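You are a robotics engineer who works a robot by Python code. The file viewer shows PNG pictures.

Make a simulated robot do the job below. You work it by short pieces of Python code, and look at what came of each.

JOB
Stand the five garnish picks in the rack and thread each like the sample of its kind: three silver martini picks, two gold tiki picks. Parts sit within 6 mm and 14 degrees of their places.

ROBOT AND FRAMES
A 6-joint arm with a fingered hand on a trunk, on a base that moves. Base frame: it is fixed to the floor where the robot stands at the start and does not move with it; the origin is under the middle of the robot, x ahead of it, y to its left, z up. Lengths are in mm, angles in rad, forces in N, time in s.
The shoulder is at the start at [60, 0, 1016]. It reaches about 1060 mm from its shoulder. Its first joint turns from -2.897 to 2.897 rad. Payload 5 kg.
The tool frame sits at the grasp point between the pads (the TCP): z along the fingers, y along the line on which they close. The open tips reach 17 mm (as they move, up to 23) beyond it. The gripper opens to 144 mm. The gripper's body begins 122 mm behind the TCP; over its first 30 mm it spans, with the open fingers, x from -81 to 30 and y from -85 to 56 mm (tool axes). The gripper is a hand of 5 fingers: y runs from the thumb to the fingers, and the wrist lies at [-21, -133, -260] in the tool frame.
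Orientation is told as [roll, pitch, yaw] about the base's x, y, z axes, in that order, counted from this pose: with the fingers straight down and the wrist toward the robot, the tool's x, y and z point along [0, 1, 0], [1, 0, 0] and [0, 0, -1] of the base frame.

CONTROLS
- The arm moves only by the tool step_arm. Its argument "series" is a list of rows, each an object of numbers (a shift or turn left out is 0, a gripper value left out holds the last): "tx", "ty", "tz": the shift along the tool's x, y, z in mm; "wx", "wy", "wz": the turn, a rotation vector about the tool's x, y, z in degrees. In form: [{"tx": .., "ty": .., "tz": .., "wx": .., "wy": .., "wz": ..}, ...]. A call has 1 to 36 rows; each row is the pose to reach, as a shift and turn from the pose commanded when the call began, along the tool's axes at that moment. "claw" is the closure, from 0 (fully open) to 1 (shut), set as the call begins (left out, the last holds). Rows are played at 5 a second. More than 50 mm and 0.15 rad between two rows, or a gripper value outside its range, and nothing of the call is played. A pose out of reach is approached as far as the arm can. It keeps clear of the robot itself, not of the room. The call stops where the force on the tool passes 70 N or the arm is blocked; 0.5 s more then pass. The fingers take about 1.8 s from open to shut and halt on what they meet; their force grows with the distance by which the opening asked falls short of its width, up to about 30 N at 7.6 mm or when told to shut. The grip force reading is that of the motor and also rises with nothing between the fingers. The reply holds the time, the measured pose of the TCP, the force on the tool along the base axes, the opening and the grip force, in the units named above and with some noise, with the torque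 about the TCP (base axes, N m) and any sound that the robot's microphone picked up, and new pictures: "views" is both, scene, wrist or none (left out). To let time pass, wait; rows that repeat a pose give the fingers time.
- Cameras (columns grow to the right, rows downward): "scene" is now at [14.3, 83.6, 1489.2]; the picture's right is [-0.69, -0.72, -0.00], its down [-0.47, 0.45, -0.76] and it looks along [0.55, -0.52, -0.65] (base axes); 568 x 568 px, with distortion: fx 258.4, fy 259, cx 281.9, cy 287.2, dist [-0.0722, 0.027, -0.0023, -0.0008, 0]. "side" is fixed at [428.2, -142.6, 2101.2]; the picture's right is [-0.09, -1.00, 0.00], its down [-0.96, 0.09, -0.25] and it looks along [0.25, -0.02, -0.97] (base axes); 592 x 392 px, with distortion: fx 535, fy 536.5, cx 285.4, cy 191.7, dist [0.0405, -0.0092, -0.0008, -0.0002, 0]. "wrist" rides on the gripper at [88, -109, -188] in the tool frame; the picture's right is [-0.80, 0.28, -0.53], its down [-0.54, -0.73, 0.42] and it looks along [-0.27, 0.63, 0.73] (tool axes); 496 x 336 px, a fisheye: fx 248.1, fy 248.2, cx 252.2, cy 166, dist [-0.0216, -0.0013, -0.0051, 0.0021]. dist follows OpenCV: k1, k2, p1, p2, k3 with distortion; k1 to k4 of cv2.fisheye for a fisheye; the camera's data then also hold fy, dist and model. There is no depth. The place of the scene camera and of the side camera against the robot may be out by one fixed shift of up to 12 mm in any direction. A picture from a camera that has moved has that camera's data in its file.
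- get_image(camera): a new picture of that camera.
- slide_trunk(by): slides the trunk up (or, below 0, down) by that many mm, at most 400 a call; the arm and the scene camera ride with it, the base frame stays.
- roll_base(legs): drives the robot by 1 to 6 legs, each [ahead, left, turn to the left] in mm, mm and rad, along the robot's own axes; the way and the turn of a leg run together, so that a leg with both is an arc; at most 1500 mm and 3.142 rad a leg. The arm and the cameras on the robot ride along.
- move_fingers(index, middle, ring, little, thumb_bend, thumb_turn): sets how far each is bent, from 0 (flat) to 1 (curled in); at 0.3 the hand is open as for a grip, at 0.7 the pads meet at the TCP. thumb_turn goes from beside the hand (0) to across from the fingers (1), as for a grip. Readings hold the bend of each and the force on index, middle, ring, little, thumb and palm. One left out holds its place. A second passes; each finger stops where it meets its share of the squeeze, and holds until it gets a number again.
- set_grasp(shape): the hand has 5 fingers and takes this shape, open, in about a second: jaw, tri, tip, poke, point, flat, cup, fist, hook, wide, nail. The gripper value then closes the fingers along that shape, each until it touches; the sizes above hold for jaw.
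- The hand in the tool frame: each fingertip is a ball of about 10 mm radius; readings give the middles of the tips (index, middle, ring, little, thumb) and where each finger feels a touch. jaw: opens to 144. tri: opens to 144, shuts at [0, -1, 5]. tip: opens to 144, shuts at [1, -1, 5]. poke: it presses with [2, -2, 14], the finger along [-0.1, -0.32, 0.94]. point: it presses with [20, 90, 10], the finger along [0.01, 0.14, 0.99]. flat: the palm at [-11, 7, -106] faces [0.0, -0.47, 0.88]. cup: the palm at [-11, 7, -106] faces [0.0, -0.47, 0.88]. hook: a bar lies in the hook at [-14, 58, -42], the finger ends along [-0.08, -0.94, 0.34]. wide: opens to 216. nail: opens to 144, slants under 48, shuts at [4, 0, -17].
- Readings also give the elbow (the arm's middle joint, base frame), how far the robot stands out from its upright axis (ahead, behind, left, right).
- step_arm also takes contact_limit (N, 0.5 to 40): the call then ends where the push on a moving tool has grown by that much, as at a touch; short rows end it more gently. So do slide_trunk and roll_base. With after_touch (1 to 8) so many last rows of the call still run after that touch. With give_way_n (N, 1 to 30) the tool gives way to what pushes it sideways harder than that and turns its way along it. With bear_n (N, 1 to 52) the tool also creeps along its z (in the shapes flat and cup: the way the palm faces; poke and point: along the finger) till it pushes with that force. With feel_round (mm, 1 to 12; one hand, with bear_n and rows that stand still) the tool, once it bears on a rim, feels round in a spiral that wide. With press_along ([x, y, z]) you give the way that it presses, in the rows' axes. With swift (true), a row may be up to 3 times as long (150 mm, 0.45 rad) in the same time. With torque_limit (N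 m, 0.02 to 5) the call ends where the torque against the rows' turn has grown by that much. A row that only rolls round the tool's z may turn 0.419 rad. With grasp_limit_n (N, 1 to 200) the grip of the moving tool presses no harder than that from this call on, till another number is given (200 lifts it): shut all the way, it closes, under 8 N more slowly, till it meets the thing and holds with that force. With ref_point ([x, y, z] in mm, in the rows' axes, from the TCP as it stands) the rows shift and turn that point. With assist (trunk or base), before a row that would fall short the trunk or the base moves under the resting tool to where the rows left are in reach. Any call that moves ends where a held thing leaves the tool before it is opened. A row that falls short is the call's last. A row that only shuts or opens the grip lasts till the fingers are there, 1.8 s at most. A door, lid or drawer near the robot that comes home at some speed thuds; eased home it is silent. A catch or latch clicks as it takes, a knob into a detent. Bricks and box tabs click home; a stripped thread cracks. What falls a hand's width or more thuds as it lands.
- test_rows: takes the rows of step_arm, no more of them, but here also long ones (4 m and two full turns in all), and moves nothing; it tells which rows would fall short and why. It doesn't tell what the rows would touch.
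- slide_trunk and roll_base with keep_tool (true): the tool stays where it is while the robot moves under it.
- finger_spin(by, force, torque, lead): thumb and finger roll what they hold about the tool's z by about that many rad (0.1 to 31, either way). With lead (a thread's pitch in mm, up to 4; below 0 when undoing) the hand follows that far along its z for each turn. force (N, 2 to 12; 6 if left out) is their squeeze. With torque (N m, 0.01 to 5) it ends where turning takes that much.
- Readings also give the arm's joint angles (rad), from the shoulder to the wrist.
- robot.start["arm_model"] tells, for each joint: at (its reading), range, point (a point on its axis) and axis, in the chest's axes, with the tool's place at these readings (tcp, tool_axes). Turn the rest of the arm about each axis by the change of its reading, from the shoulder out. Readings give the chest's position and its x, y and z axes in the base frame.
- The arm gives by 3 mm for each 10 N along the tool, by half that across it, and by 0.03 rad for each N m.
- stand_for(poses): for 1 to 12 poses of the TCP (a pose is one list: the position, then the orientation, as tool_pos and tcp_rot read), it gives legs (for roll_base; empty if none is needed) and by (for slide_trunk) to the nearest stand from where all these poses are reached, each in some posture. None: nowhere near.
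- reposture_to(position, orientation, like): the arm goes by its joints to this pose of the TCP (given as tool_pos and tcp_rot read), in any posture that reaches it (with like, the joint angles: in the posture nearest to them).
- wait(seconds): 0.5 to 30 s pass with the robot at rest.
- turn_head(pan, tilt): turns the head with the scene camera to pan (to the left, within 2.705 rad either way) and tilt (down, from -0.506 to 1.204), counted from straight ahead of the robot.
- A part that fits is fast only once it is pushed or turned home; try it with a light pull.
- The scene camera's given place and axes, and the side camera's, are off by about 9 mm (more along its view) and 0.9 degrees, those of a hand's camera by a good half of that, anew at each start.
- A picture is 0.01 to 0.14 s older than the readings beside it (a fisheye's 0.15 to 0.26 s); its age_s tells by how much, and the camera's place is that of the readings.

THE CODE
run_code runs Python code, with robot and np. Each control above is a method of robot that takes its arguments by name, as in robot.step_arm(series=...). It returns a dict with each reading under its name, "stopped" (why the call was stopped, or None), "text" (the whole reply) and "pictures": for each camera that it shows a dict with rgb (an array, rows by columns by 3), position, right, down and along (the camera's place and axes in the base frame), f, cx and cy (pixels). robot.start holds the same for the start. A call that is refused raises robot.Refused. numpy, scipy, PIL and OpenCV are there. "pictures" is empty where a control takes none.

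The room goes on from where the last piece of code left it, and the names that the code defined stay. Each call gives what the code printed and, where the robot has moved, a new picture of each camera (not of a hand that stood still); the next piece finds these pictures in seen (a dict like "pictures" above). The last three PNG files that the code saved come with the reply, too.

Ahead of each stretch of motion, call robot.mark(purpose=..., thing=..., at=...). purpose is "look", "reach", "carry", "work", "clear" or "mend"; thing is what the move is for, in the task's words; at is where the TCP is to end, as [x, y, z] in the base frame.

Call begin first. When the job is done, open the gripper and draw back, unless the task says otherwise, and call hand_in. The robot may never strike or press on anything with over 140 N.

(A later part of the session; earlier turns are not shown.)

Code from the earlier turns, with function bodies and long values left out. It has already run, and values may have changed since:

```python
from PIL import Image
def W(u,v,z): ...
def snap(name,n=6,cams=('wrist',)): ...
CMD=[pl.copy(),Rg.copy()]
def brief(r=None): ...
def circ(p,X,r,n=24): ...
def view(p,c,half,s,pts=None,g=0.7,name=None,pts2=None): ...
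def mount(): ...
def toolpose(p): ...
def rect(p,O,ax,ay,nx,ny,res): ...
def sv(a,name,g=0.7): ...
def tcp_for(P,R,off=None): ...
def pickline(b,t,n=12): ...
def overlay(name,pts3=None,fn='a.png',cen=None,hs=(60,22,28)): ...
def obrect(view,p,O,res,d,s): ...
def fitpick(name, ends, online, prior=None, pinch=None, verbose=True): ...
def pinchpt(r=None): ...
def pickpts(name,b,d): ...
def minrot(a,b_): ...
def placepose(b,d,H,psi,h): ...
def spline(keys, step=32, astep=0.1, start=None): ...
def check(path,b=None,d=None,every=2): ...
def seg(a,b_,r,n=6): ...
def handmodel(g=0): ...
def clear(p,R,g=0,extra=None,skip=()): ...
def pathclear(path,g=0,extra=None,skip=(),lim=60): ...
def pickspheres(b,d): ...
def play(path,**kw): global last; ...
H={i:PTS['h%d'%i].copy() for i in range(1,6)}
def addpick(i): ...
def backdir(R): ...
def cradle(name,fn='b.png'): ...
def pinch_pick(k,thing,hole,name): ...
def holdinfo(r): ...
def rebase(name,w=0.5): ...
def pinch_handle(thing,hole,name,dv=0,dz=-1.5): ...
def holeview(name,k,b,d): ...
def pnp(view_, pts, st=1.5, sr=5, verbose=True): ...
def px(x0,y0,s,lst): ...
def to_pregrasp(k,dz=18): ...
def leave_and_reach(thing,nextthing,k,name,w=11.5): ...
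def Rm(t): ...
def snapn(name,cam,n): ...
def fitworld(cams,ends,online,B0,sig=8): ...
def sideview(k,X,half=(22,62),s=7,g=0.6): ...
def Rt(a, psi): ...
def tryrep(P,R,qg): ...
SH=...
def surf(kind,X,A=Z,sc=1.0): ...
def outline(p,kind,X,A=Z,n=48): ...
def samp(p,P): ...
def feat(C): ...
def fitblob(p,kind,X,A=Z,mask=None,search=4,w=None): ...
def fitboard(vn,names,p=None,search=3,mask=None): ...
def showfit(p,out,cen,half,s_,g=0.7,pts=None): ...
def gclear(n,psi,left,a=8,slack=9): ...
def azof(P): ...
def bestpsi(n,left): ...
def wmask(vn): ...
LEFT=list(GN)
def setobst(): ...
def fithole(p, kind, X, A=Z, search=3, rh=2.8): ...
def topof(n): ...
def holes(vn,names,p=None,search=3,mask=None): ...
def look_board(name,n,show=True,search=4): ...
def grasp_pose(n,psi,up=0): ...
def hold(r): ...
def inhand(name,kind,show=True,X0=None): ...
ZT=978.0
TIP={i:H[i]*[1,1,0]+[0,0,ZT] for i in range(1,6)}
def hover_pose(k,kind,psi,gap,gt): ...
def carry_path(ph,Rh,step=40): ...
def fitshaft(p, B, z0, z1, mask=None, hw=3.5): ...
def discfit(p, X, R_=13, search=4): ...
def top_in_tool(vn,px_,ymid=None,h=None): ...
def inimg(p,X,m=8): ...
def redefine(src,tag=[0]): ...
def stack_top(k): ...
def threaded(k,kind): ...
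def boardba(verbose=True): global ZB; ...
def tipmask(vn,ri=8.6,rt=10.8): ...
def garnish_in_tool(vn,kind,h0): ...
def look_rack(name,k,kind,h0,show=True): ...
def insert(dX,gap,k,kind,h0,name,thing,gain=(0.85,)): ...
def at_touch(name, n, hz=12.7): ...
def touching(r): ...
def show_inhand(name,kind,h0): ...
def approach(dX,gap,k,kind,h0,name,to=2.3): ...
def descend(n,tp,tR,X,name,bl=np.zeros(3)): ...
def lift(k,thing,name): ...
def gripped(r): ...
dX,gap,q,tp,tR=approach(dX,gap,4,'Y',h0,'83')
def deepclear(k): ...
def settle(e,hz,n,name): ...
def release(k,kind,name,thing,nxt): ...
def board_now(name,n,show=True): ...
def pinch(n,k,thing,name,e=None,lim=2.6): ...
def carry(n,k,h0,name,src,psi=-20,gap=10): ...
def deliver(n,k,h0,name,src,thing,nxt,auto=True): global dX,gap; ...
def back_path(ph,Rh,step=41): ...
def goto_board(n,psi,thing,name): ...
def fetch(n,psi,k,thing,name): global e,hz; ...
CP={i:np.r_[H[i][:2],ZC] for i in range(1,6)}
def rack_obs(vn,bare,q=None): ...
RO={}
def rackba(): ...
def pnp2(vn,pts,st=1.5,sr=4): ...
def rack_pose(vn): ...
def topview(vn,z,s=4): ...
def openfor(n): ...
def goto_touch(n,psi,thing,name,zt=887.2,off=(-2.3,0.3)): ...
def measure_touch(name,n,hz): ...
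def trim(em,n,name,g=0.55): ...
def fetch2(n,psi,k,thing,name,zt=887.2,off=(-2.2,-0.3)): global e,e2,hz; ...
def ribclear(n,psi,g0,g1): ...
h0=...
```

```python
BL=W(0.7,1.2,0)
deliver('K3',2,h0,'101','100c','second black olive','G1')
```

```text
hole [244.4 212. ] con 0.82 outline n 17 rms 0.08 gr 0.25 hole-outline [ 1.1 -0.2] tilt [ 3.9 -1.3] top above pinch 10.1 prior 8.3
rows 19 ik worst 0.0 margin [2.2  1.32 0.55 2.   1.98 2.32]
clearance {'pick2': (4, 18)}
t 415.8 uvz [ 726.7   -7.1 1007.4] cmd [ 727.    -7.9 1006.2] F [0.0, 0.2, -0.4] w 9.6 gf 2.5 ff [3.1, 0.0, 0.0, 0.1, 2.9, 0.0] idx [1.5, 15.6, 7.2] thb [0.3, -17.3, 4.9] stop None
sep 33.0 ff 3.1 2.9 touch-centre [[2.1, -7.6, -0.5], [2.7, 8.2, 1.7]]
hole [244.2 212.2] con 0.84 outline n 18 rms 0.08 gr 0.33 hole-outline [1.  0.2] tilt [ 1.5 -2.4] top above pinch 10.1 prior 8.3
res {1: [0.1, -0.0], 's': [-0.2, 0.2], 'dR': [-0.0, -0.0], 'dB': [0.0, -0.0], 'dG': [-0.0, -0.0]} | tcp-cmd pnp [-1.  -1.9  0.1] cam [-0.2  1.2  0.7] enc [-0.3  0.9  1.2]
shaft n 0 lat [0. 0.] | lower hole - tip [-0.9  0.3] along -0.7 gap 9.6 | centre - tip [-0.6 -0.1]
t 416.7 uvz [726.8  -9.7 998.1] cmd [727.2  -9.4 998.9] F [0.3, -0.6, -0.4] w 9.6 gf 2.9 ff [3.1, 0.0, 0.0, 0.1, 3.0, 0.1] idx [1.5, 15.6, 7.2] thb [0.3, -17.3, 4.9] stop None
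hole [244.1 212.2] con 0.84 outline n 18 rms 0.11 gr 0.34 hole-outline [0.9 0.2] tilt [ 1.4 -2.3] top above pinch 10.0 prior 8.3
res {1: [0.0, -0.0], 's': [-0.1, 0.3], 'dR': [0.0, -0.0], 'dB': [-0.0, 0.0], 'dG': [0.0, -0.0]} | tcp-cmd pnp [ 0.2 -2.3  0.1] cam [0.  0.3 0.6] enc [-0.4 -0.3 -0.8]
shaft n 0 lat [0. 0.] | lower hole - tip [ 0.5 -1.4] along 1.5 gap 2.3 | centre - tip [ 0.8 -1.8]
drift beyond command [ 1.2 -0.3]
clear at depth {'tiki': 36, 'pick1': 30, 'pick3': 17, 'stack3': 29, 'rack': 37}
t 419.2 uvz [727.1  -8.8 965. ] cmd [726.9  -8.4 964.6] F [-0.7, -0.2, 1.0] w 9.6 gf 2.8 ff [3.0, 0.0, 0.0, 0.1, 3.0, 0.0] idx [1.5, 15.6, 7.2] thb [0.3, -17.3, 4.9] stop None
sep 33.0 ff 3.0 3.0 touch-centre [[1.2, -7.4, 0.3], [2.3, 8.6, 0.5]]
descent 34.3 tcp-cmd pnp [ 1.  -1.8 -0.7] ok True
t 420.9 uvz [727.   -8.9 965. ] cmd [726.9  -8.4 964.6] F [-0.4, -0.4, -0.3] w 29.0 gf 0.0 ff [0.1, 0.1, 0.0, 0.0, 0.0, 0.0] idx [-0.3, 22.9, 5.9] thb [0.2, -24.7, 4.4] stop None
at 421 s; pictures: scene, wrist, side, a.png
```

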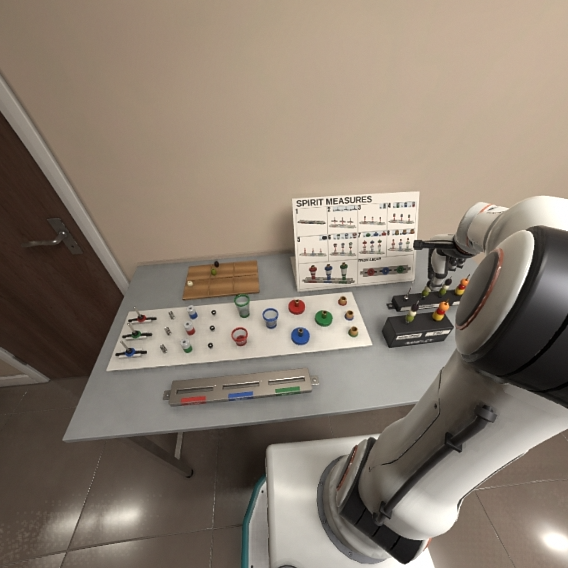

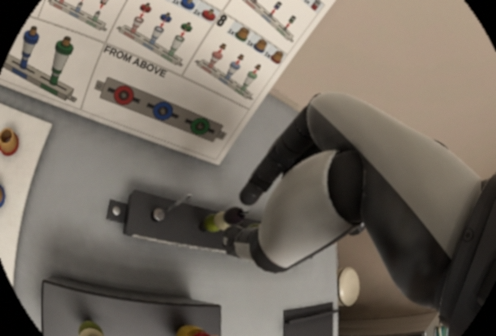

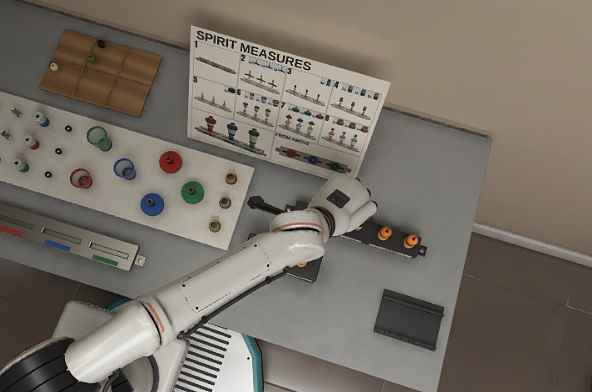

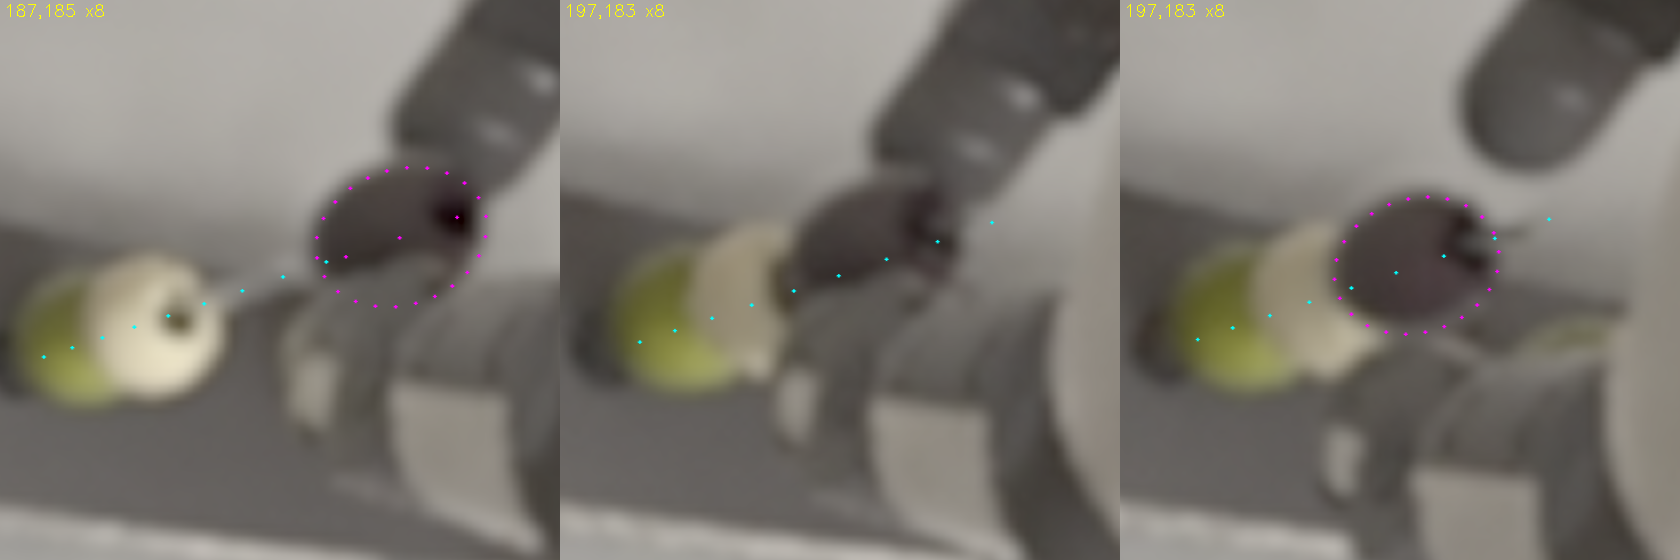

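```python
e,e2,hz=goto_touch('G1',28,'third green olive','102',zt=890.0,off=(-2.2,-0.3))
print('hz',hz)
```

```text
rows 27 ik worst 0.0 margin [2.21 1.29 0.53 2.46 2.11 2.37]
clearance {}
t 427.3 uvz [930.7 675.  890.9] cmd [930.2 676.2 890. ] F [0.4, -0.1, 0.2] w 28.3 gf 0.0 ff [0.1, 0.1, 0.1, 0.0, 0.0, 0.0] idx [-0.3, 22.9, 5.9] thb [0.2, -24.7, 4.4] stop None
touch None
hole [246.4 212.8] con 0.68 garnish-pinch uv [1.8 0.1] tool [-0.7  1.7]
outline [1.7 2. ] tool [1.  2.4] n 18 rms 0.24 gr -0.12
hz 16.199999999999953
at 427 s; pictures: scene, wrist, side, a.png
```

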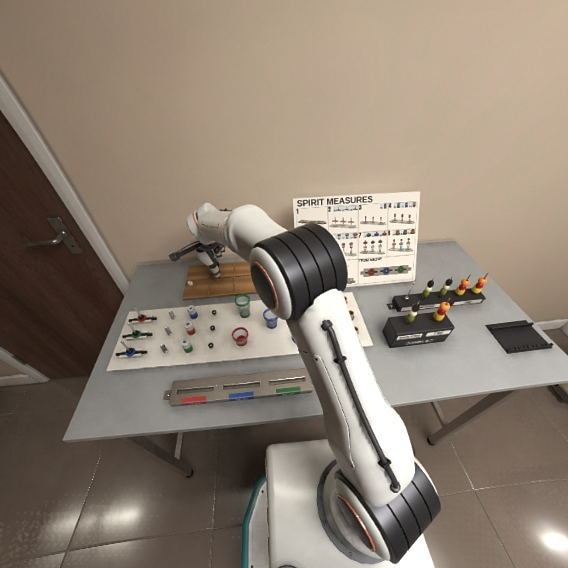

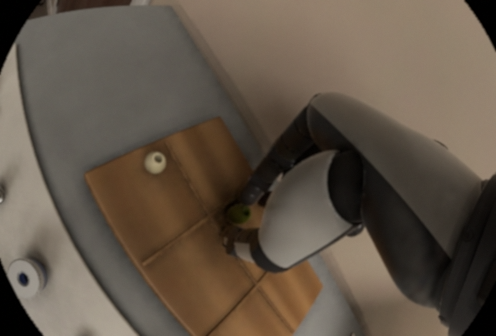

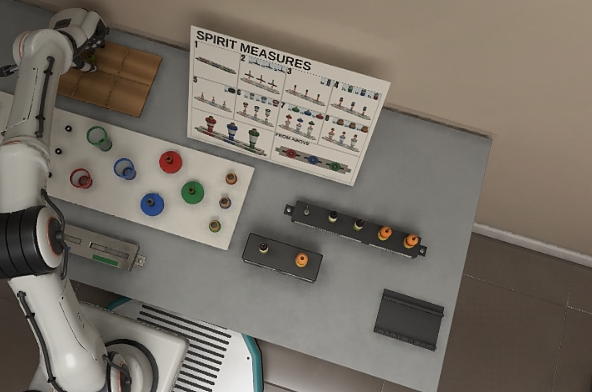

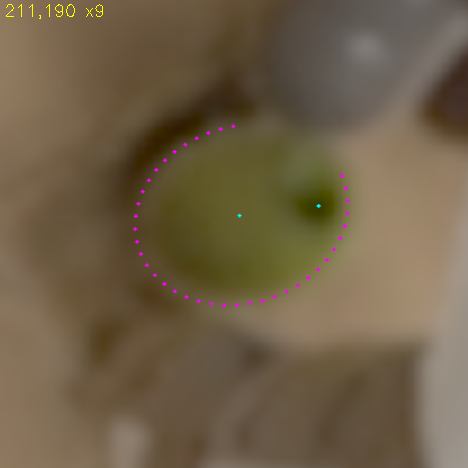

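```python
if pinch('G1',1,'third green olive','102c',e=(CMD[1]@np.array([0.3,1.1,0]))*[1,1,0]+[0,0,0.3]): h0=2*SH['G'][1]-15.4; show_inhand('102c','G',h0)
```

```text
t 428.5 uvz [931.5 677.4 891.4] cmd [931.  677.  890.3] F [0.7, -0.2, 0.1] w 15.2 gf 2.9 ff [2.1, 0.1, 0.0, 0.0, 2.1, 0.0] idx [0.8, 15.8, 5.6] thb [0.2, -20.9, 3.6] stop None
sep 36.8 ff 2.1 2.1 touch-centre [[1.1, -10.1, 2.4], [-0.1, 10.2, 1.4]]
hole [245.2 214.5] con 0.68 garnish-pinch uv [-3.2  0.4] tool [ 1.8 -2.6]
t 429.7 uvz [932.5 675.5 914.2] cmd [931.  677.  912.3] F [-0.8, -0.7, 0.2] w 15.7 gf 2.8 ff [2.3, 0.0, 0.0, 0.0, 2.2, 0.0] idx [2.3, 15.2, 5.2] thb [0.2, -20.9, 3.6] stop None
sep 36.2 ff 2.3 2.2 touch-centre [[-0.6, -9.1, 1.6], [0.0, 10.6, 1.4]]
hole [244.4 215. ] con 0.74 outline n 14 rms 0.11 gr -0.67 hole-outline [0.2 0.5] tilt [ 0.3 -0.7] top above pinch 8.4 prior 8.8
centre in tool [ 2.2 -2.   7.7]
at 430 s; pictures: scene, wrist, side, a.png
```

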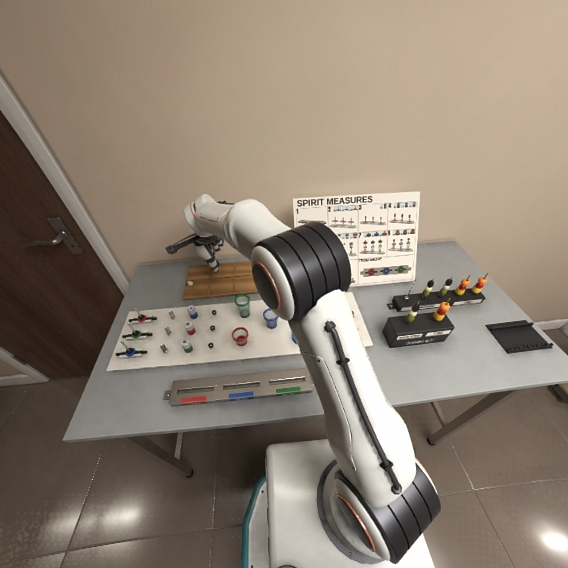

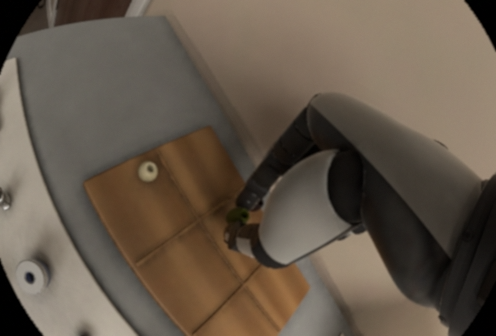

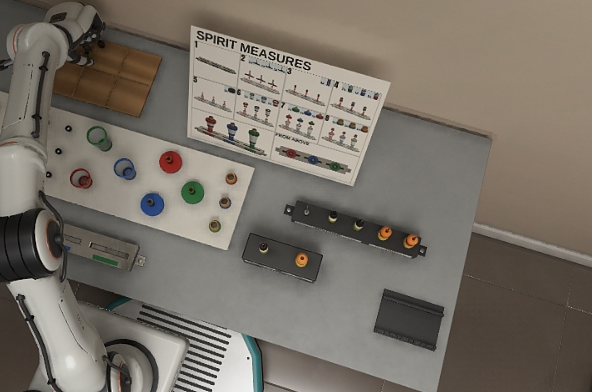

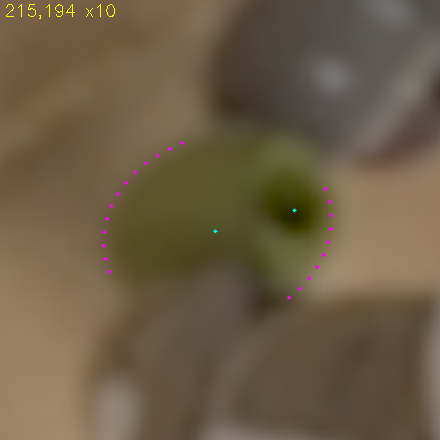

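```python
BL=W(0.9,0.8,0); RB=W(0.0,1.6,-0.3)
deliver('G1',1,h0,'103','102c','third green olive','W1',auto=False); deepclear(1)
```

```text
hole [244.4 215. ] con 0.74 outline n 14 rms 0.11 gr -0.67 hole-outline [0.2 0.5] tilt [ 0.3 -0.7] top above pinch 8.4 prior 8.8
rows 20 ik worst 0.0 margin [2.31 1.29 0.52 2.3  2.08 2.56]
clearance {'pick1': (5, 19)}
t 434.7 uvz [ 728.2   48.7 1009.2] cmd [ 728.6   50.9 1007.8] F [0.2, -0.6, 0.5] w 12.8 gf 2.7 ff [2.6, 0.0, 0.0, 0.1, 2.6, 0.1] idx [0.4, 14.8, 5.6] thb [-0.7, -19.5, 4.0] stop None
sep 34.4 ff 2.6 2.6 touch-centre [[0.8, -7.2, 2.0], [0.6, 10.1, 2.4]]
hole [245.1 214.6] con 0.78 outline n 21 rms 0.06 gr -0.68 hole-outline [0.3 1.1] tilt [-2.1 -1.4] top above pinch 9.7 prior 8.8
res {1: [0.1, -0.1], 's': [-0.3, 0.2], 'dR': [-0.0, -0.0], 'dB': [-0.0, 0.1], 'dG': [0.0, 0.0]} | tcp-cmd pnp [ 0.1 -4.2  0.9] cam [-0.1 -0.7  0.5] enc [-0.3 -2.2  1.4]
shaft n 16 lat [0.4 0.2] | lower hole - tip [ 1.  -2.9] along 3.1 gap 10.9 | centre - tip [ 0.5 -3.2]
t 435.5 uvz [ 727.2   53.1 1001. ] cmd [726.8  52.9 999.2] F [0.1, 0.4, -1.1] w 12.8 gf 2.9 ff [2.6, 0.0, 0.0, 0.1, 2.6, 0.0] idx [0.4, 14.8, 5.6] thb [-0.7, -19.5, 4.0] stop None
hole [245.1 214.5] con 0.76 outline n 20 rms 0.11 gr -0.62 hole-outline [0.2 0.9] tilt [-1.7 -0.8] top above pinch 9.6 prior 8.8
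res {1: [0.1, -0.0], 's': [-0.3, 0.0], 'dR': [0.0, -0.0], 'dB': [-0.1, 0.0], 'dG': [0.0, 0.0]} | tcp-cmd pnp [ 0.5 -3.7  1.5] cam [0.9 0.5 0.6] enc [0.5 0.1 1.8]
shaft n 15 lat [0.4 0.2] | lower hole - tip [-0.5 -0.6] along 0.3 gap 2.9 | centre - tip [-0.9 -0.8]
drift beyond command [0.3 0.3]
CHECK FIRST
clear at depth {'mart': 44, 'pick2': 19, 'stack2': 30, 'rack': 37}
at 436 s; pictures: scene, wrist, side, a.png
```

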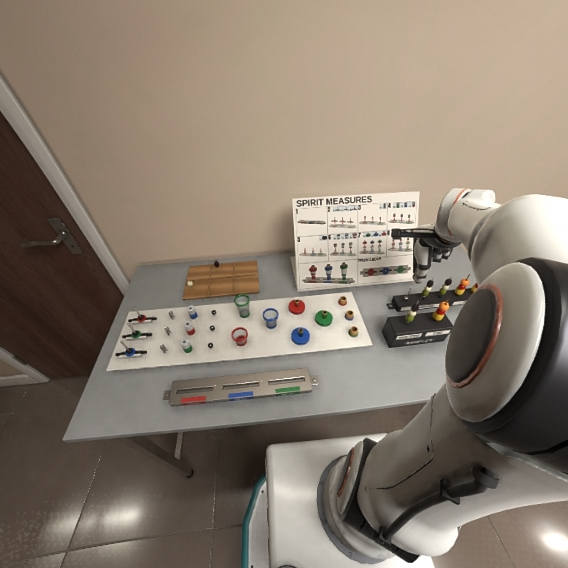

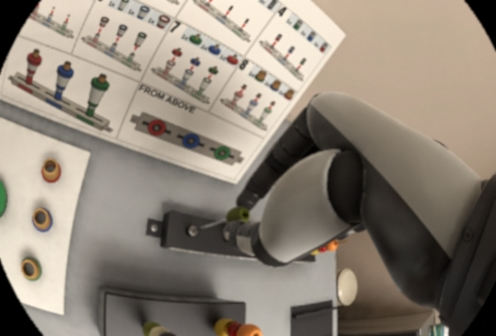

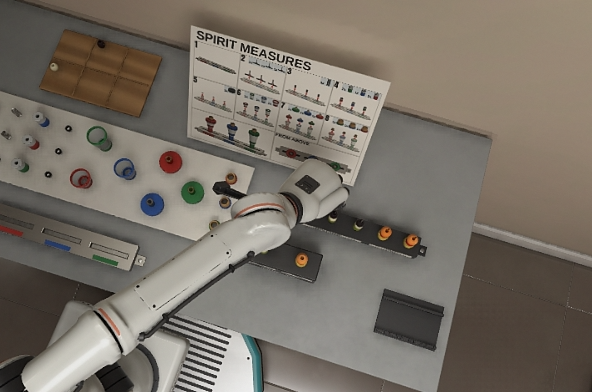

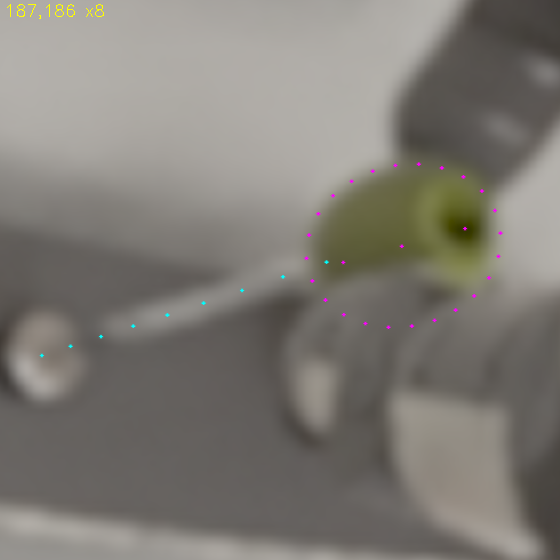

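```python
if insert(dX,gap,1,'G',h0,'103c','third green olive',gain=(0.7,)): release(1,'G','103d','third green olive','W1')
for vn in ('W103a','W103b','W103c'): RO[vn]=rack_obs(vn,[1])[3]
MSH=rackba(); TIP[1]=np.r_[CP[1][:2],ZT]; H[1]=np.r_[CP[1][:2],H[1][2]]
```

```text
t 438.5 uvz [727.   53.8 945.6] cmd [727.1  53.4 946.9] F [0.2, -0.6, 0.5] w 12.8 gf 2.4 ff [2.5, 0.0, 0.0, 0.1, 2.6, 0.0] idx [0.4, 14.8, 5.6] thb [-0.7, -19.5, 4.0] stop None
sep 34.4 ff 2.5 2.6 touch-centre [[0.4, -7.6, 1.6], [0.9, 9.5, 2.5]]
descent 52.3 tcp-cmd pnp [-0.2 -2.4  0.4] ok True
t 440.2 uvz [726.8  54.  945.8] cmd [727.1  53.4 946.9] F [0.3, 0.1, 0.4] w 26.5 gf 0.1 ff [0.0, 0.0, 0.1, 0.0, 0.0, 0.0] idx [1.0, 21.3, 4.6] thb [-0.1, -24.4, 4.2] stop None
rms 0.37 common shift [[-0.9 -2.8  0.6]] {1: [-0.3, -0.2, 0.0], 2: [-0.2, 0.2, 0.0], 3: [0.2, -0.0, 0.0], 4: [-0.0, 0.0, -0.0], 5: [0.2, -0.0, 0.0], 's': [0.0, -0.3, -2.1], 'dR': [0.8, 0.3, -2.0], 'dB': [0.6, 0.7, -1.7], 'dG': [0.9, 0.5, -2.2]}
at 440 s; pictures: scene, wrist, side, a.png
```

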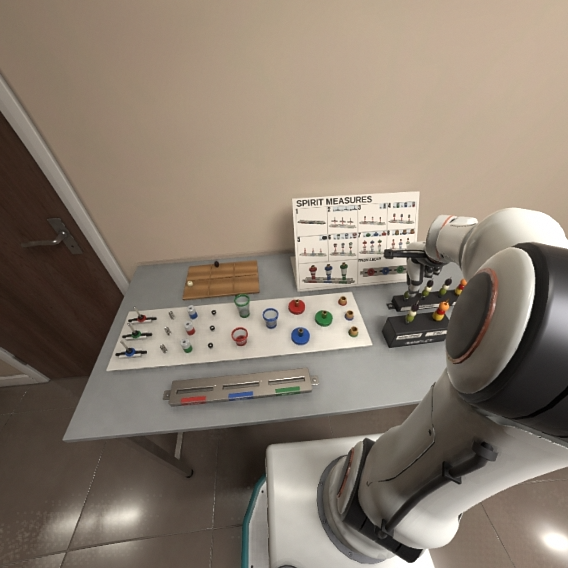

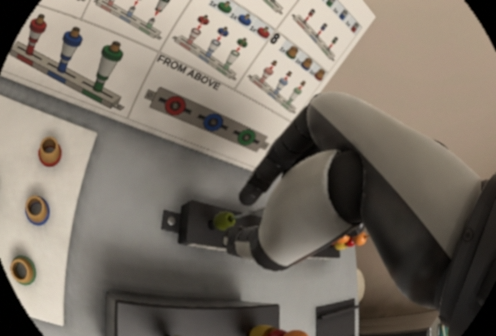

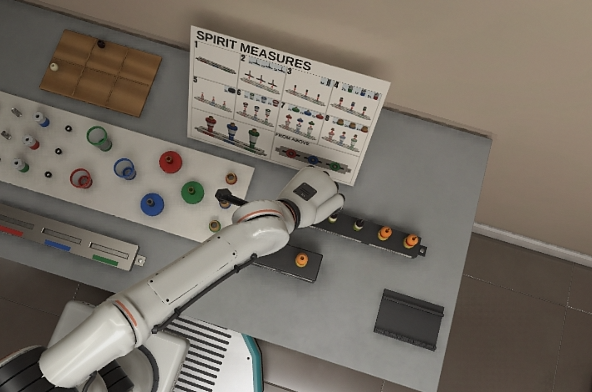

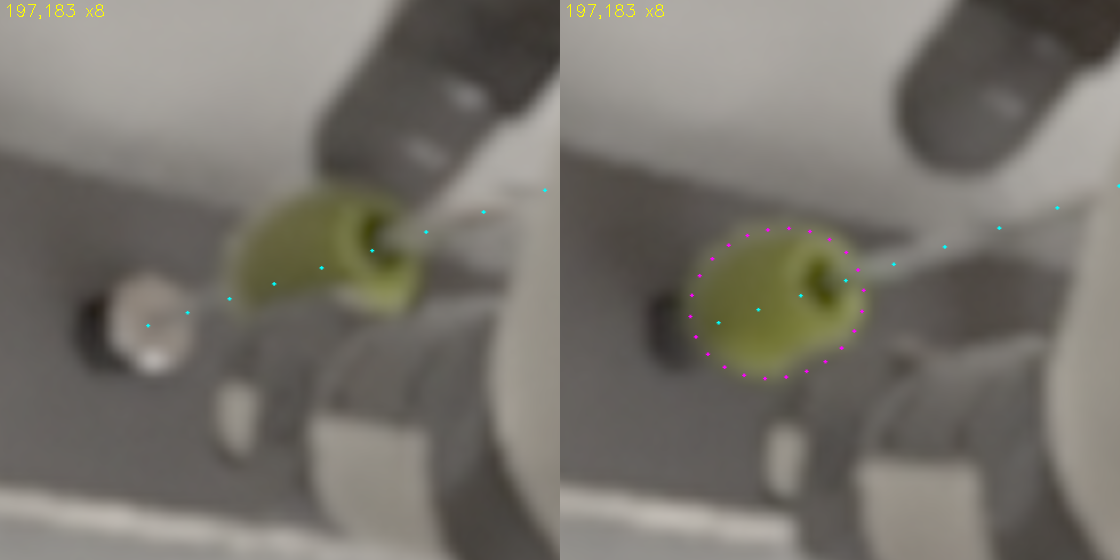

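```python
h0=fetch2('W1',62,1,'third onion','104',zt=887.1,off=(-1.9,0.3))
```

```text
rows 28 ik worst 0.0 margin [2.32 1.29 0.51 2.59 2.04 1.92]
clearance {'pick1': (11, 0)}
t 445.8 uvz [882.3 756.9 887.2] cmd [881.4 755.2 887.1] F [-0.6, 0.7, 3.0] w 27.0 gf 0.0 ff [0.0, 0.1, 0.1, 0.1, 4.0, 0.0] idx [0.8, 22.6, 4.7] thb [-0.5, -23.9, 3.7] stop None
touch [None, None, None, None, [4.2, -29.3, 17.7]]
hole [242.5 215.8] con 0.47 garnish-pinch uv [-0.5 -1.1] tool [-0.  -1.2]
outline [ 0.8 -0.1] tool [-0.7  0.3] n 25 rms 0.13 gr -0.66
t 447.2 uvz [882.2 756.3 887.5] cmd [881.4 755.2 888.4] F [-0.1, -1.1, 1.3] w 14.2 gf 2.9 ff [3.2, 0.1, 0.0, 0.2, 1.9, 0.0] idx [0.9, 16.5, 6.8] thb [0.6, -17.4, 4.0] stop None
sep 34.0 ff 3.2 1.9 touch-centre [[2.4, -3.8, 5.1], [0.3, 9.1, 1.7]]
hole [241.6 216.9] con 0.44 garnish-pinch uv [-1.5 -2.2] tool [ 0.3 -2.7]
t 448.9 uvz [883.1 754.3 910.7] cmd [881.4 755.2 910.4] F [-0.9, 0.8, -0.1] w 14.1 gf 2.7 ff [2.4, 0.0, 0.1, 0.0, 2.3, 0.0] idx [1.5, 17.3, 6.6] thb [0.6, -17.4, 4.0] stop None
sep 34.8 ff 2.4 2.3 touch-centre [[-1.0, -9.8, 0.1], [0.7, 8.6, 1.5]]
hole [241.5 213.7] con 0.45 outline n 11 rms 0.19 gr -0.66 hole-outline [-0.9 -0.7] tilt [0. 0.] top above pinch 3.5 prior 4.2
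centre in tool [2.5 0.7 9.8]
at 449 s; pictures: scene, wrist, side, a.png
```

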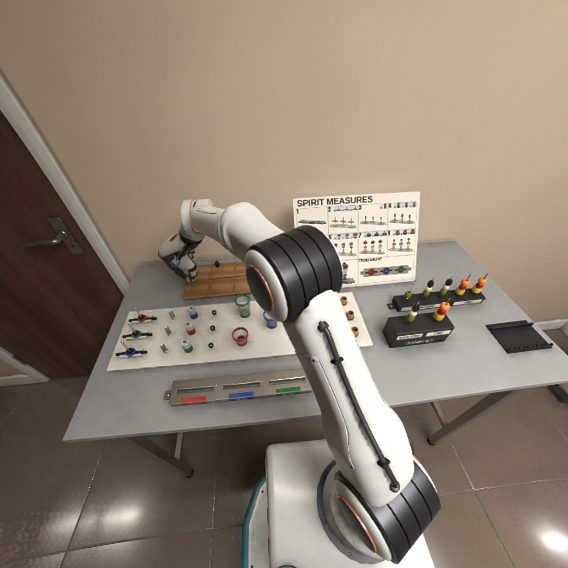

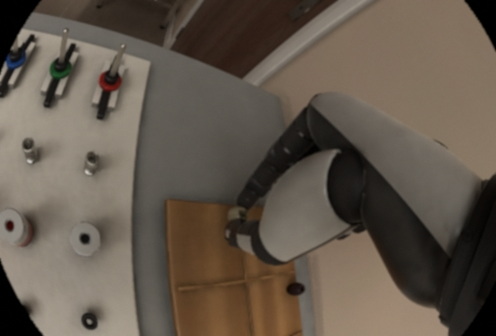

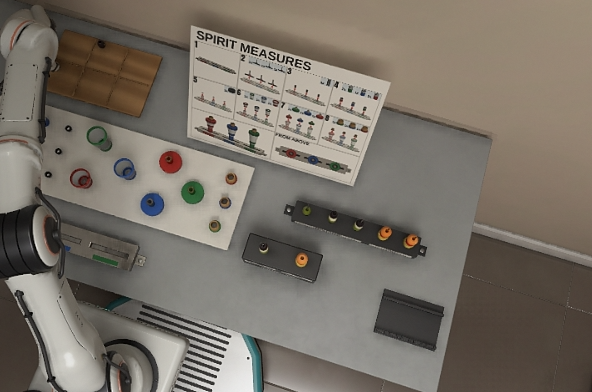

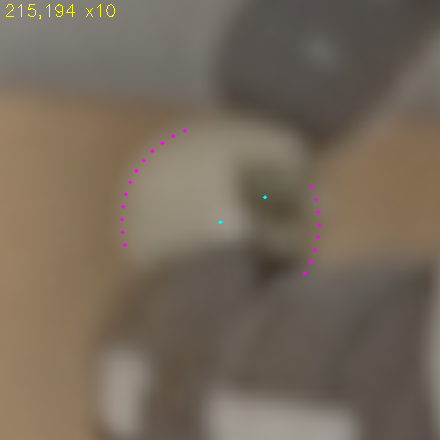

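```python
RB=W(0.4,2.8,-0.3); BL=W(0.6,0.8,0)
def carry(n,k,h0,name,src,psi=-20,gap=10,gt=None):
    kind=n[0]; gt=garnish_in_tool('W'+src,kind,h0)[0] if gt is None else gt
    ph,Rh=hover_pose(k,kind,psi,gap,gt); ph=ph+RB; path=carry_path(ph,Rh,41)
    if n in LEFT: LEFT.remove(n)
    setobst(); check(path); cl=pathclear(path,11,(gt[None],np.array([12.])),lim=25)
    assert len(path)<=36 and min(v[0] for kk,v in cl.items() if kk!='pick%d'%k)>6
    r=play(path); brief(r); hold(r)
    snap(name,6); return look_rack(name,k,kind,h0)
dX,gap,q,tp,tR=carry('W1',1,h0,'105a','104c',gt=np.array([1.2,0.6,9.3]))
```

```text
rows 21 ik worst 0.0 margin [2.32 1.29 0.52 2.36 2.08 1.94]
clearance {'pick1': (2, 20)}
t 454.2 uvz [ 727.5   52.7 1005.3] cmd [ 726.9   54.1 1005.6] F [0.3, 0.7, 0.5] w 14.1 gf 2.5 ff [2.1, 0.0, 0.0, 0.1, 2.2, 0.1] idx [1.5, 17.3, 6.6] thb [0.7, -17.3, 3.7] stop None
sep 34.7 ff 2.1 2.2 touch-centre [[-0.4, -8.4, -0.1], [0.2, 8.0, 2.3]]
hole [242.9 214.4] con 0.63 outline n 14 rms 0.15 gr -0.47 hole-outline [-0.5  0.5] tilt [-1.4  2.6] top above pinch 4.4 prior 4.2
res {'s': [-0.2, 0.3], 'dR': [0.0, -0.0], 'dB': [-0.0, -0.0], 'dG': [0.0, -0.0]} | tcp-cmd pnp [-0.  -4.1 -1. ] cam [-0.2  0.1 -0.6] enc [ 0.5 -1.4 -0.3]
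shaft n 5 lat [0.4 0.2] | lower hole - tip [ 0.4 -2.6] along 2.5 gap 8.6 | centre - tip [ 0.2 -2.2]
at 454 s; pictures: scene, wrist, side, a.png
```

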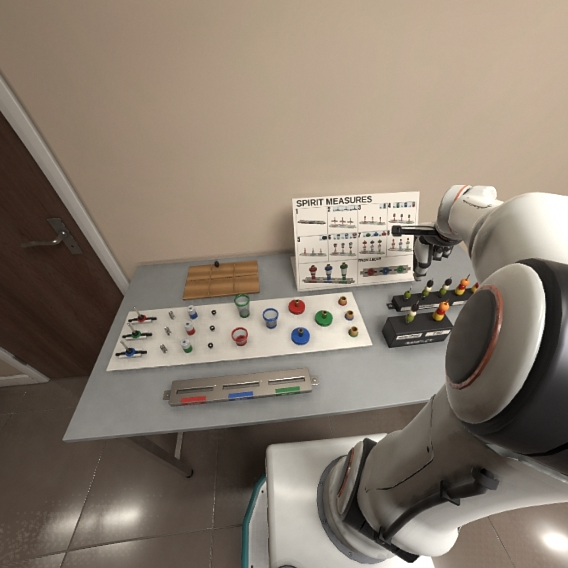

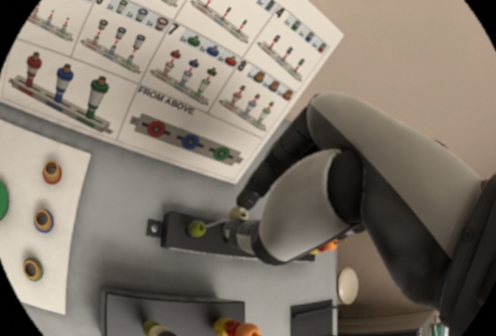

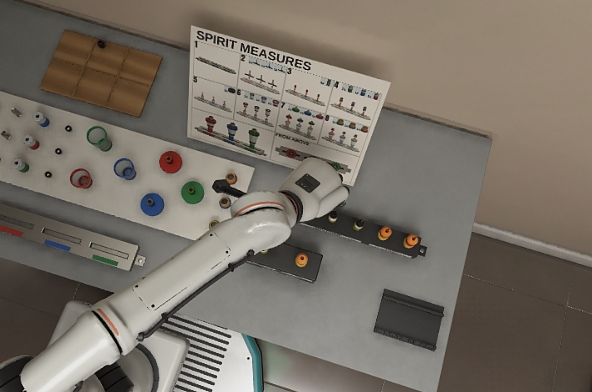

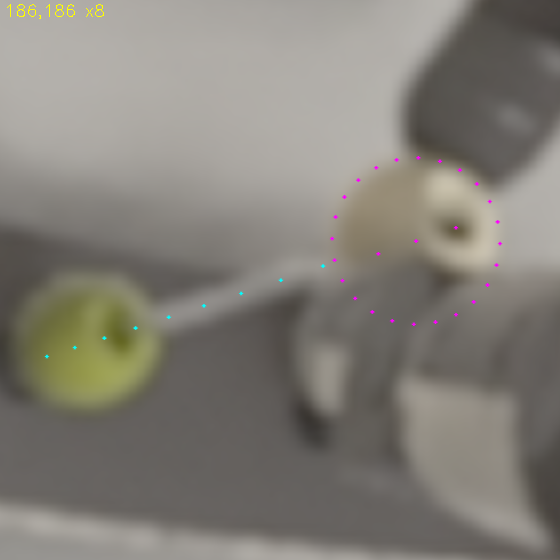

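```python
BL=W(0.4,0.4,0)
dX,gap,q,tp,tR=approach(dX,gap,1,'W',h0,'105b',to=2.8)
if np.linalg.norm(dX)<1.7 and deepclear(1)>8:
    im=np.array(Image.open('a.png'))[:,:,:3]
    if insert(dX,gap,1,'W',h0,'105c','third onion',gain=(0.7,)): release(1,'W','105d','third onion','K1')
    Image.fromarray(np.hstack([im,np.array(Image.open('a.png'))[:,:,:3]])).save('a.png')
```

```text
t 455.1 uvz [ 726.1   55.3 1000.1] cmd [726.1  56.2 999.8] F [-0.2, 0.3, 0.3] w 14.1 gf 2.1 ff [2.2, 0.0, 0.1, 0.0, 2.2, 0.1] idx [1.5, 17.3, 6.6] thb [0.7, -17.3, 3.7] stop None
hole [242.9 214.4] con 0.62 outline n 14 rms 0.2 gr -0.54 hole-outline [-0.6  0.8] tilt [-2.7  3.2] top above pinch 4.6 prior 4.2
res {'s': [-0.0, 0.1], 'dR': [0.1, -0.0], 'dB': [-0.0, 0.0], 'dG': [-0.0, -0.0]} | tcp-cmd pnp [ 0.5 -3.1 -0.9] cam [ 1.5  0.7 -1.4] enc [-0.  -0.9  0.3]
shaft n 5 lat [0.4 0.2] | lower hole - tip [0.4 0.4] along -0.2 gap 3.0 | centre - tip [-0.   0.9]
drift beyond command [0.7 0.9]
clear at depth {'mart': 42, 'pick2': 20, 'stack2': 31, 'block': 45, 'rack': 37}
t 458.2 uvz [724.7  55.7 949.8] cmd [725.9  55.9 949.9] F [0.0, 0.8, -0.2] w 14.1 gf 2.3 ff [2.3, 0.0, 0.1, 0.1, 2.1, 0.1] idx [1.5, 17.3, 6.6] thb [0.7, -17.3, 3.7] stop None
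sep 34.7 ff 2.3 2.1 touch-centre [[-0.2, -9.4, 0.6], [0.5, 9.6, 2.7]]
descent 49.9 tcp-cmd pnp [-0.5 -2.2 -0.2] ok True
t 459.7 uvz [724.6  55.8 949.9] cmd [725.9  55.9 949.9] F [0.3, 0.0, 0.6] w 24.1 gf 0.0 ff [0.0, 0.0, 0.0, 0.0, 0.0, 0.0] idx [0.1, 23.5, 6.5] thb [0.4, -22.5, 3.9] stop None
at 460 s; pictures: scene, wrist, side, a.png
```

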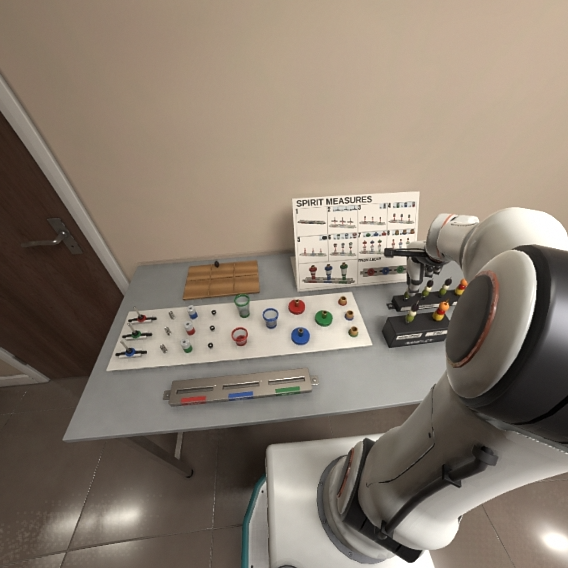

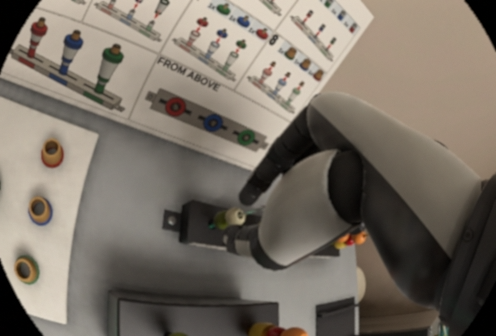

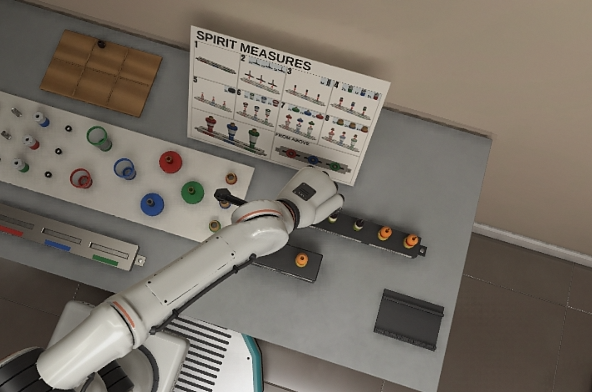

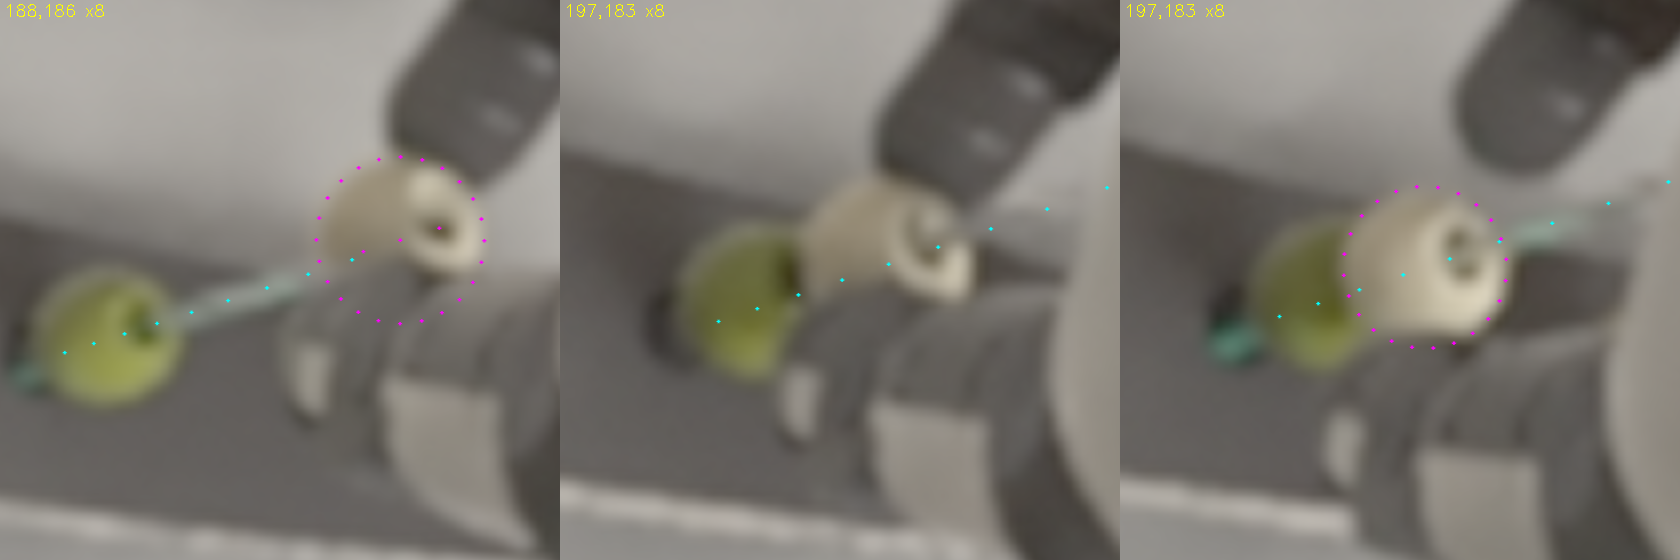

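```python
h0=fetch2('K1',8,1,'third black olive','106',zt=887.5,off=(-1.5,-0.2))
```

```text
rows 27 ik worst 0.0 margin [2.32 1.27 0.51 2.14 1.87 2.59]
clearance {'pick1': (10, 0)}
t 465.4 uvz [978.4 671.7 888.2] cmd [976.9 670.8 887.5] F [-0.2, 0.5, 2.4] w 24.4 gf 0.0 ff [0.0, 0.1, 0.0, 0.0, 2.2, 0.1] idx [0.1, 23.5, 6.5] thb [-0.4, -23.6, 4.4] stop None
touch [None, None, None, None, [5.6, -27.9, 17.9]]
hole [246.7 216.2] con 0.8 garnish-pinch uv [-1.2 -2.2] tool [-1.9 -1.5]
outline [-0.7 -1. ] tool [-0.9 -0.9] n 24 rms 0.12 gr -0.06
t 467.3 uvz [976.8 671.9 887.9] cmd [976.9 670.8 888. ] F [0.5, -0.3, 1.8] w 12.4 gf 2.6 ff [2.4, 0.1, 0.0, 0.0, 3.6, 0.0] idx [1.6, 15.1, 5.8] thb [-0.5, -19.8, 3.4] stop None
sep 35.0 ff 2.4 3.6 touch-centre [[-0.3, -7.4, 1.1], [4.2, 6.3, 5.7]]
hole [246.8 214.9] con 0.81 garnish-pinch uv [ 0.  -1.6] tool [-1.6 -0.2]
t 468.4 uvz [978.8 671.  911. ] cmd [976.9 670.8 910. ] F [-0.4, 0.0, -0.6] w 12.4 gf 2.9 ff [2.3, 0.1, 0.1, 0.0, 2.3, 0.1] idx [1.6, 15.1, 5.8] thb [0.5, -20.5, 3.6] stop None
sep 35.7 ff 2.3 2.3 touch-centre [[-0.4, -8.6, 1.4], [0.6, 10.3, 2.0]]
hole [246.7 214.6] con 0.84 outline n 18 rms 0.12 gr 0.09 hole-outline [0.7 0.8] tilt [ 0.2 -1.7] top above pinch 11.5 prior 8.4
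centre in tool [ 0.2 -0.6  6. ]
at 468 s; pictures: scene, wrist, side, a.png
```

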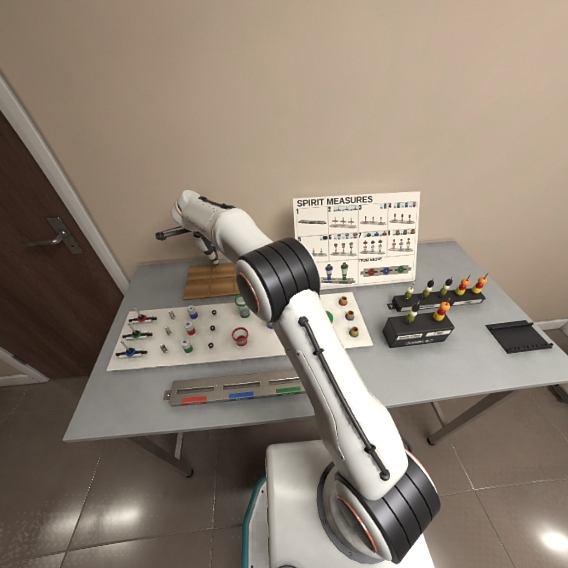

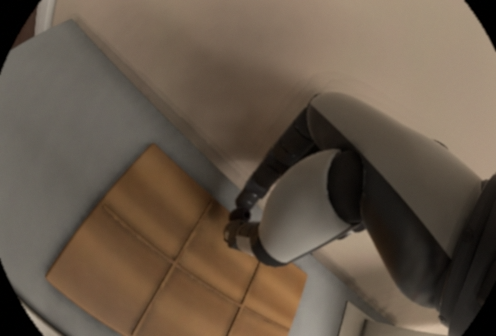

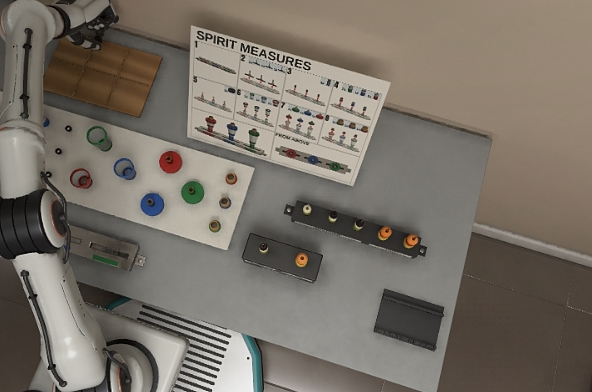

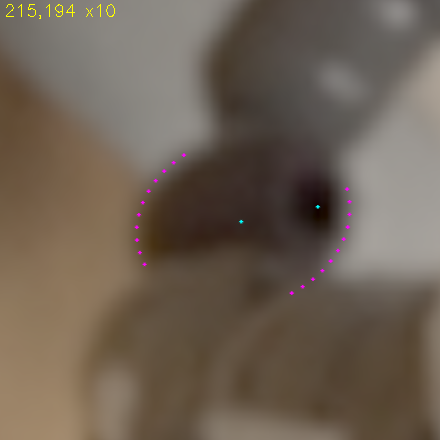

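```python
RB=W(0.0,3.2,-0.3); BL=W(0.5,0.6,0)
deliver('K1',1,h0,'107','106c','third black olive','G1')
```

```text
hole [246.7 214.6] con 0.84 outline n 18 rms 0.12 gr 0.09 hole-outline [0.7 0.8] tilt [ 0.2 -1.7] top above pinch 11.5 prior 8.4
rows 20 ik worst 0.0 margin [2.32 1.29 0.52 2.12 1.91 2.57]
clearance {'pick1': (4, 19)}
t 473.6 uvz [ 727.3   53.4 1005. ] cmd [ 727.8   54.6 1004.4] F [0.2, 0.4, -0.1] w 12.5 gf 2.8 ff [2.1, 0.1, 0.0, 0.0, 2.1, 0.0] idx [1.6, 15.1, 5.8] thb [-0.3, -19.6, 3.7] stop None
sep 34.8 ff 2.1 2.1 touch-centre [[-0.3, -8.0, 0.8], [0.9, 10.0, 1.8]]
hole [246.9 214. ] con 0.85 outline n 19 rms 0.19 gr 0.2 hole-outline [0.7 0.1] tilt [ 1.7 -1.4] top above pinch 11.1 prior 8.4
res {'s': [-0.1, 0.2], 'dR': [-0.0, -0.0], 'dB': [-0.0, -0.0], 'dG': [0.1, -0.0]} | tcp-cmd pnp [ 0.6 -3.7 -0.4] cam [ 0.8 -0.3  0.2] enc [-0.5 -1.2  0.6]
shaft n 0 lat [0. 0.] | lower hole - tip [ 0.5 -0.5] along 0.7 gap 9.1 | centre - tip [ 0.8 -0.8]
t 474.5 uvz [727.6  53.7 999.3] cmd [726.8  54.6 997.6] F [-1.2, -0.6, 0.3] w 12.5 gf 2.7 ff [2.0, 0.0, 0.1, 0.0, 2.1, 0.0] idx [1.6, 15.1, 5.8] thb [-0.3, -19.6, 3.7] stop None
hole [246.9 214. ] con 0.83 outline n 19 rms 0.2 gr 0.2 hole-outline [0.7 0.1] tilt [ 1.8 -1.5] top above pinch 11.1 prior 8.4
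res {'s': [-0.1, 0.2], 'dR': [-0.0, 0.0], 'dB': [0.1, -0.0], 'dG': [-0.0, 0.0]} | tcp-cmd pnp [ 0.2 -3.2  0.2] cam [-0.2 -0.9  0.1] enc [ 0.8 -0.9  1.7]
shaft n 0 lat [0. 0.] | lower hole - tip [-0.8 -0. ] along -0.3 gap 3.0 | centre - tip [-0.5 -0.3]
drift beyond command [-0.4  0.6]
clear at depth {'mart': 43, 'pick2': 20, 'stack2': 31, 'rack': 37}
t 477.0 uvz [728.7  54.2 963.6] cmd [727.4  54.6 962.7] F [-0.4, -0.1, -1.0] w 12.5 gf 2.7 ff [1.9, 0.1, 0.1, 0.0, 2.1, 0.0] idx [1.6, 15.1, 5.8] thb [-0.3, -19.6, 3.7] stop None
sep 34.8 ff 1.9 2.1 touch-centre [[-0.8, -8.9, 1.6], [1.5, 9.8, 2.1]]
descent 34.9 tcp-cmd pnp [ 0.4 -3.3 -0.1] ok True
t 478.5 uvz [728.6  54.3 963.7] cmd [727.4  54.6 962.7] F [-0.3, 0.2, -0.4] w 23.5 gf 0.2 ff [0.0, 0.1, 0.0, 0.0, 0.0, 0.0] idx [0.6, 23.3, 5.4] thb [0.8, -24.0, 4.4] stop None
at 479 s; pictures: scene, wrist, side, a.png
```

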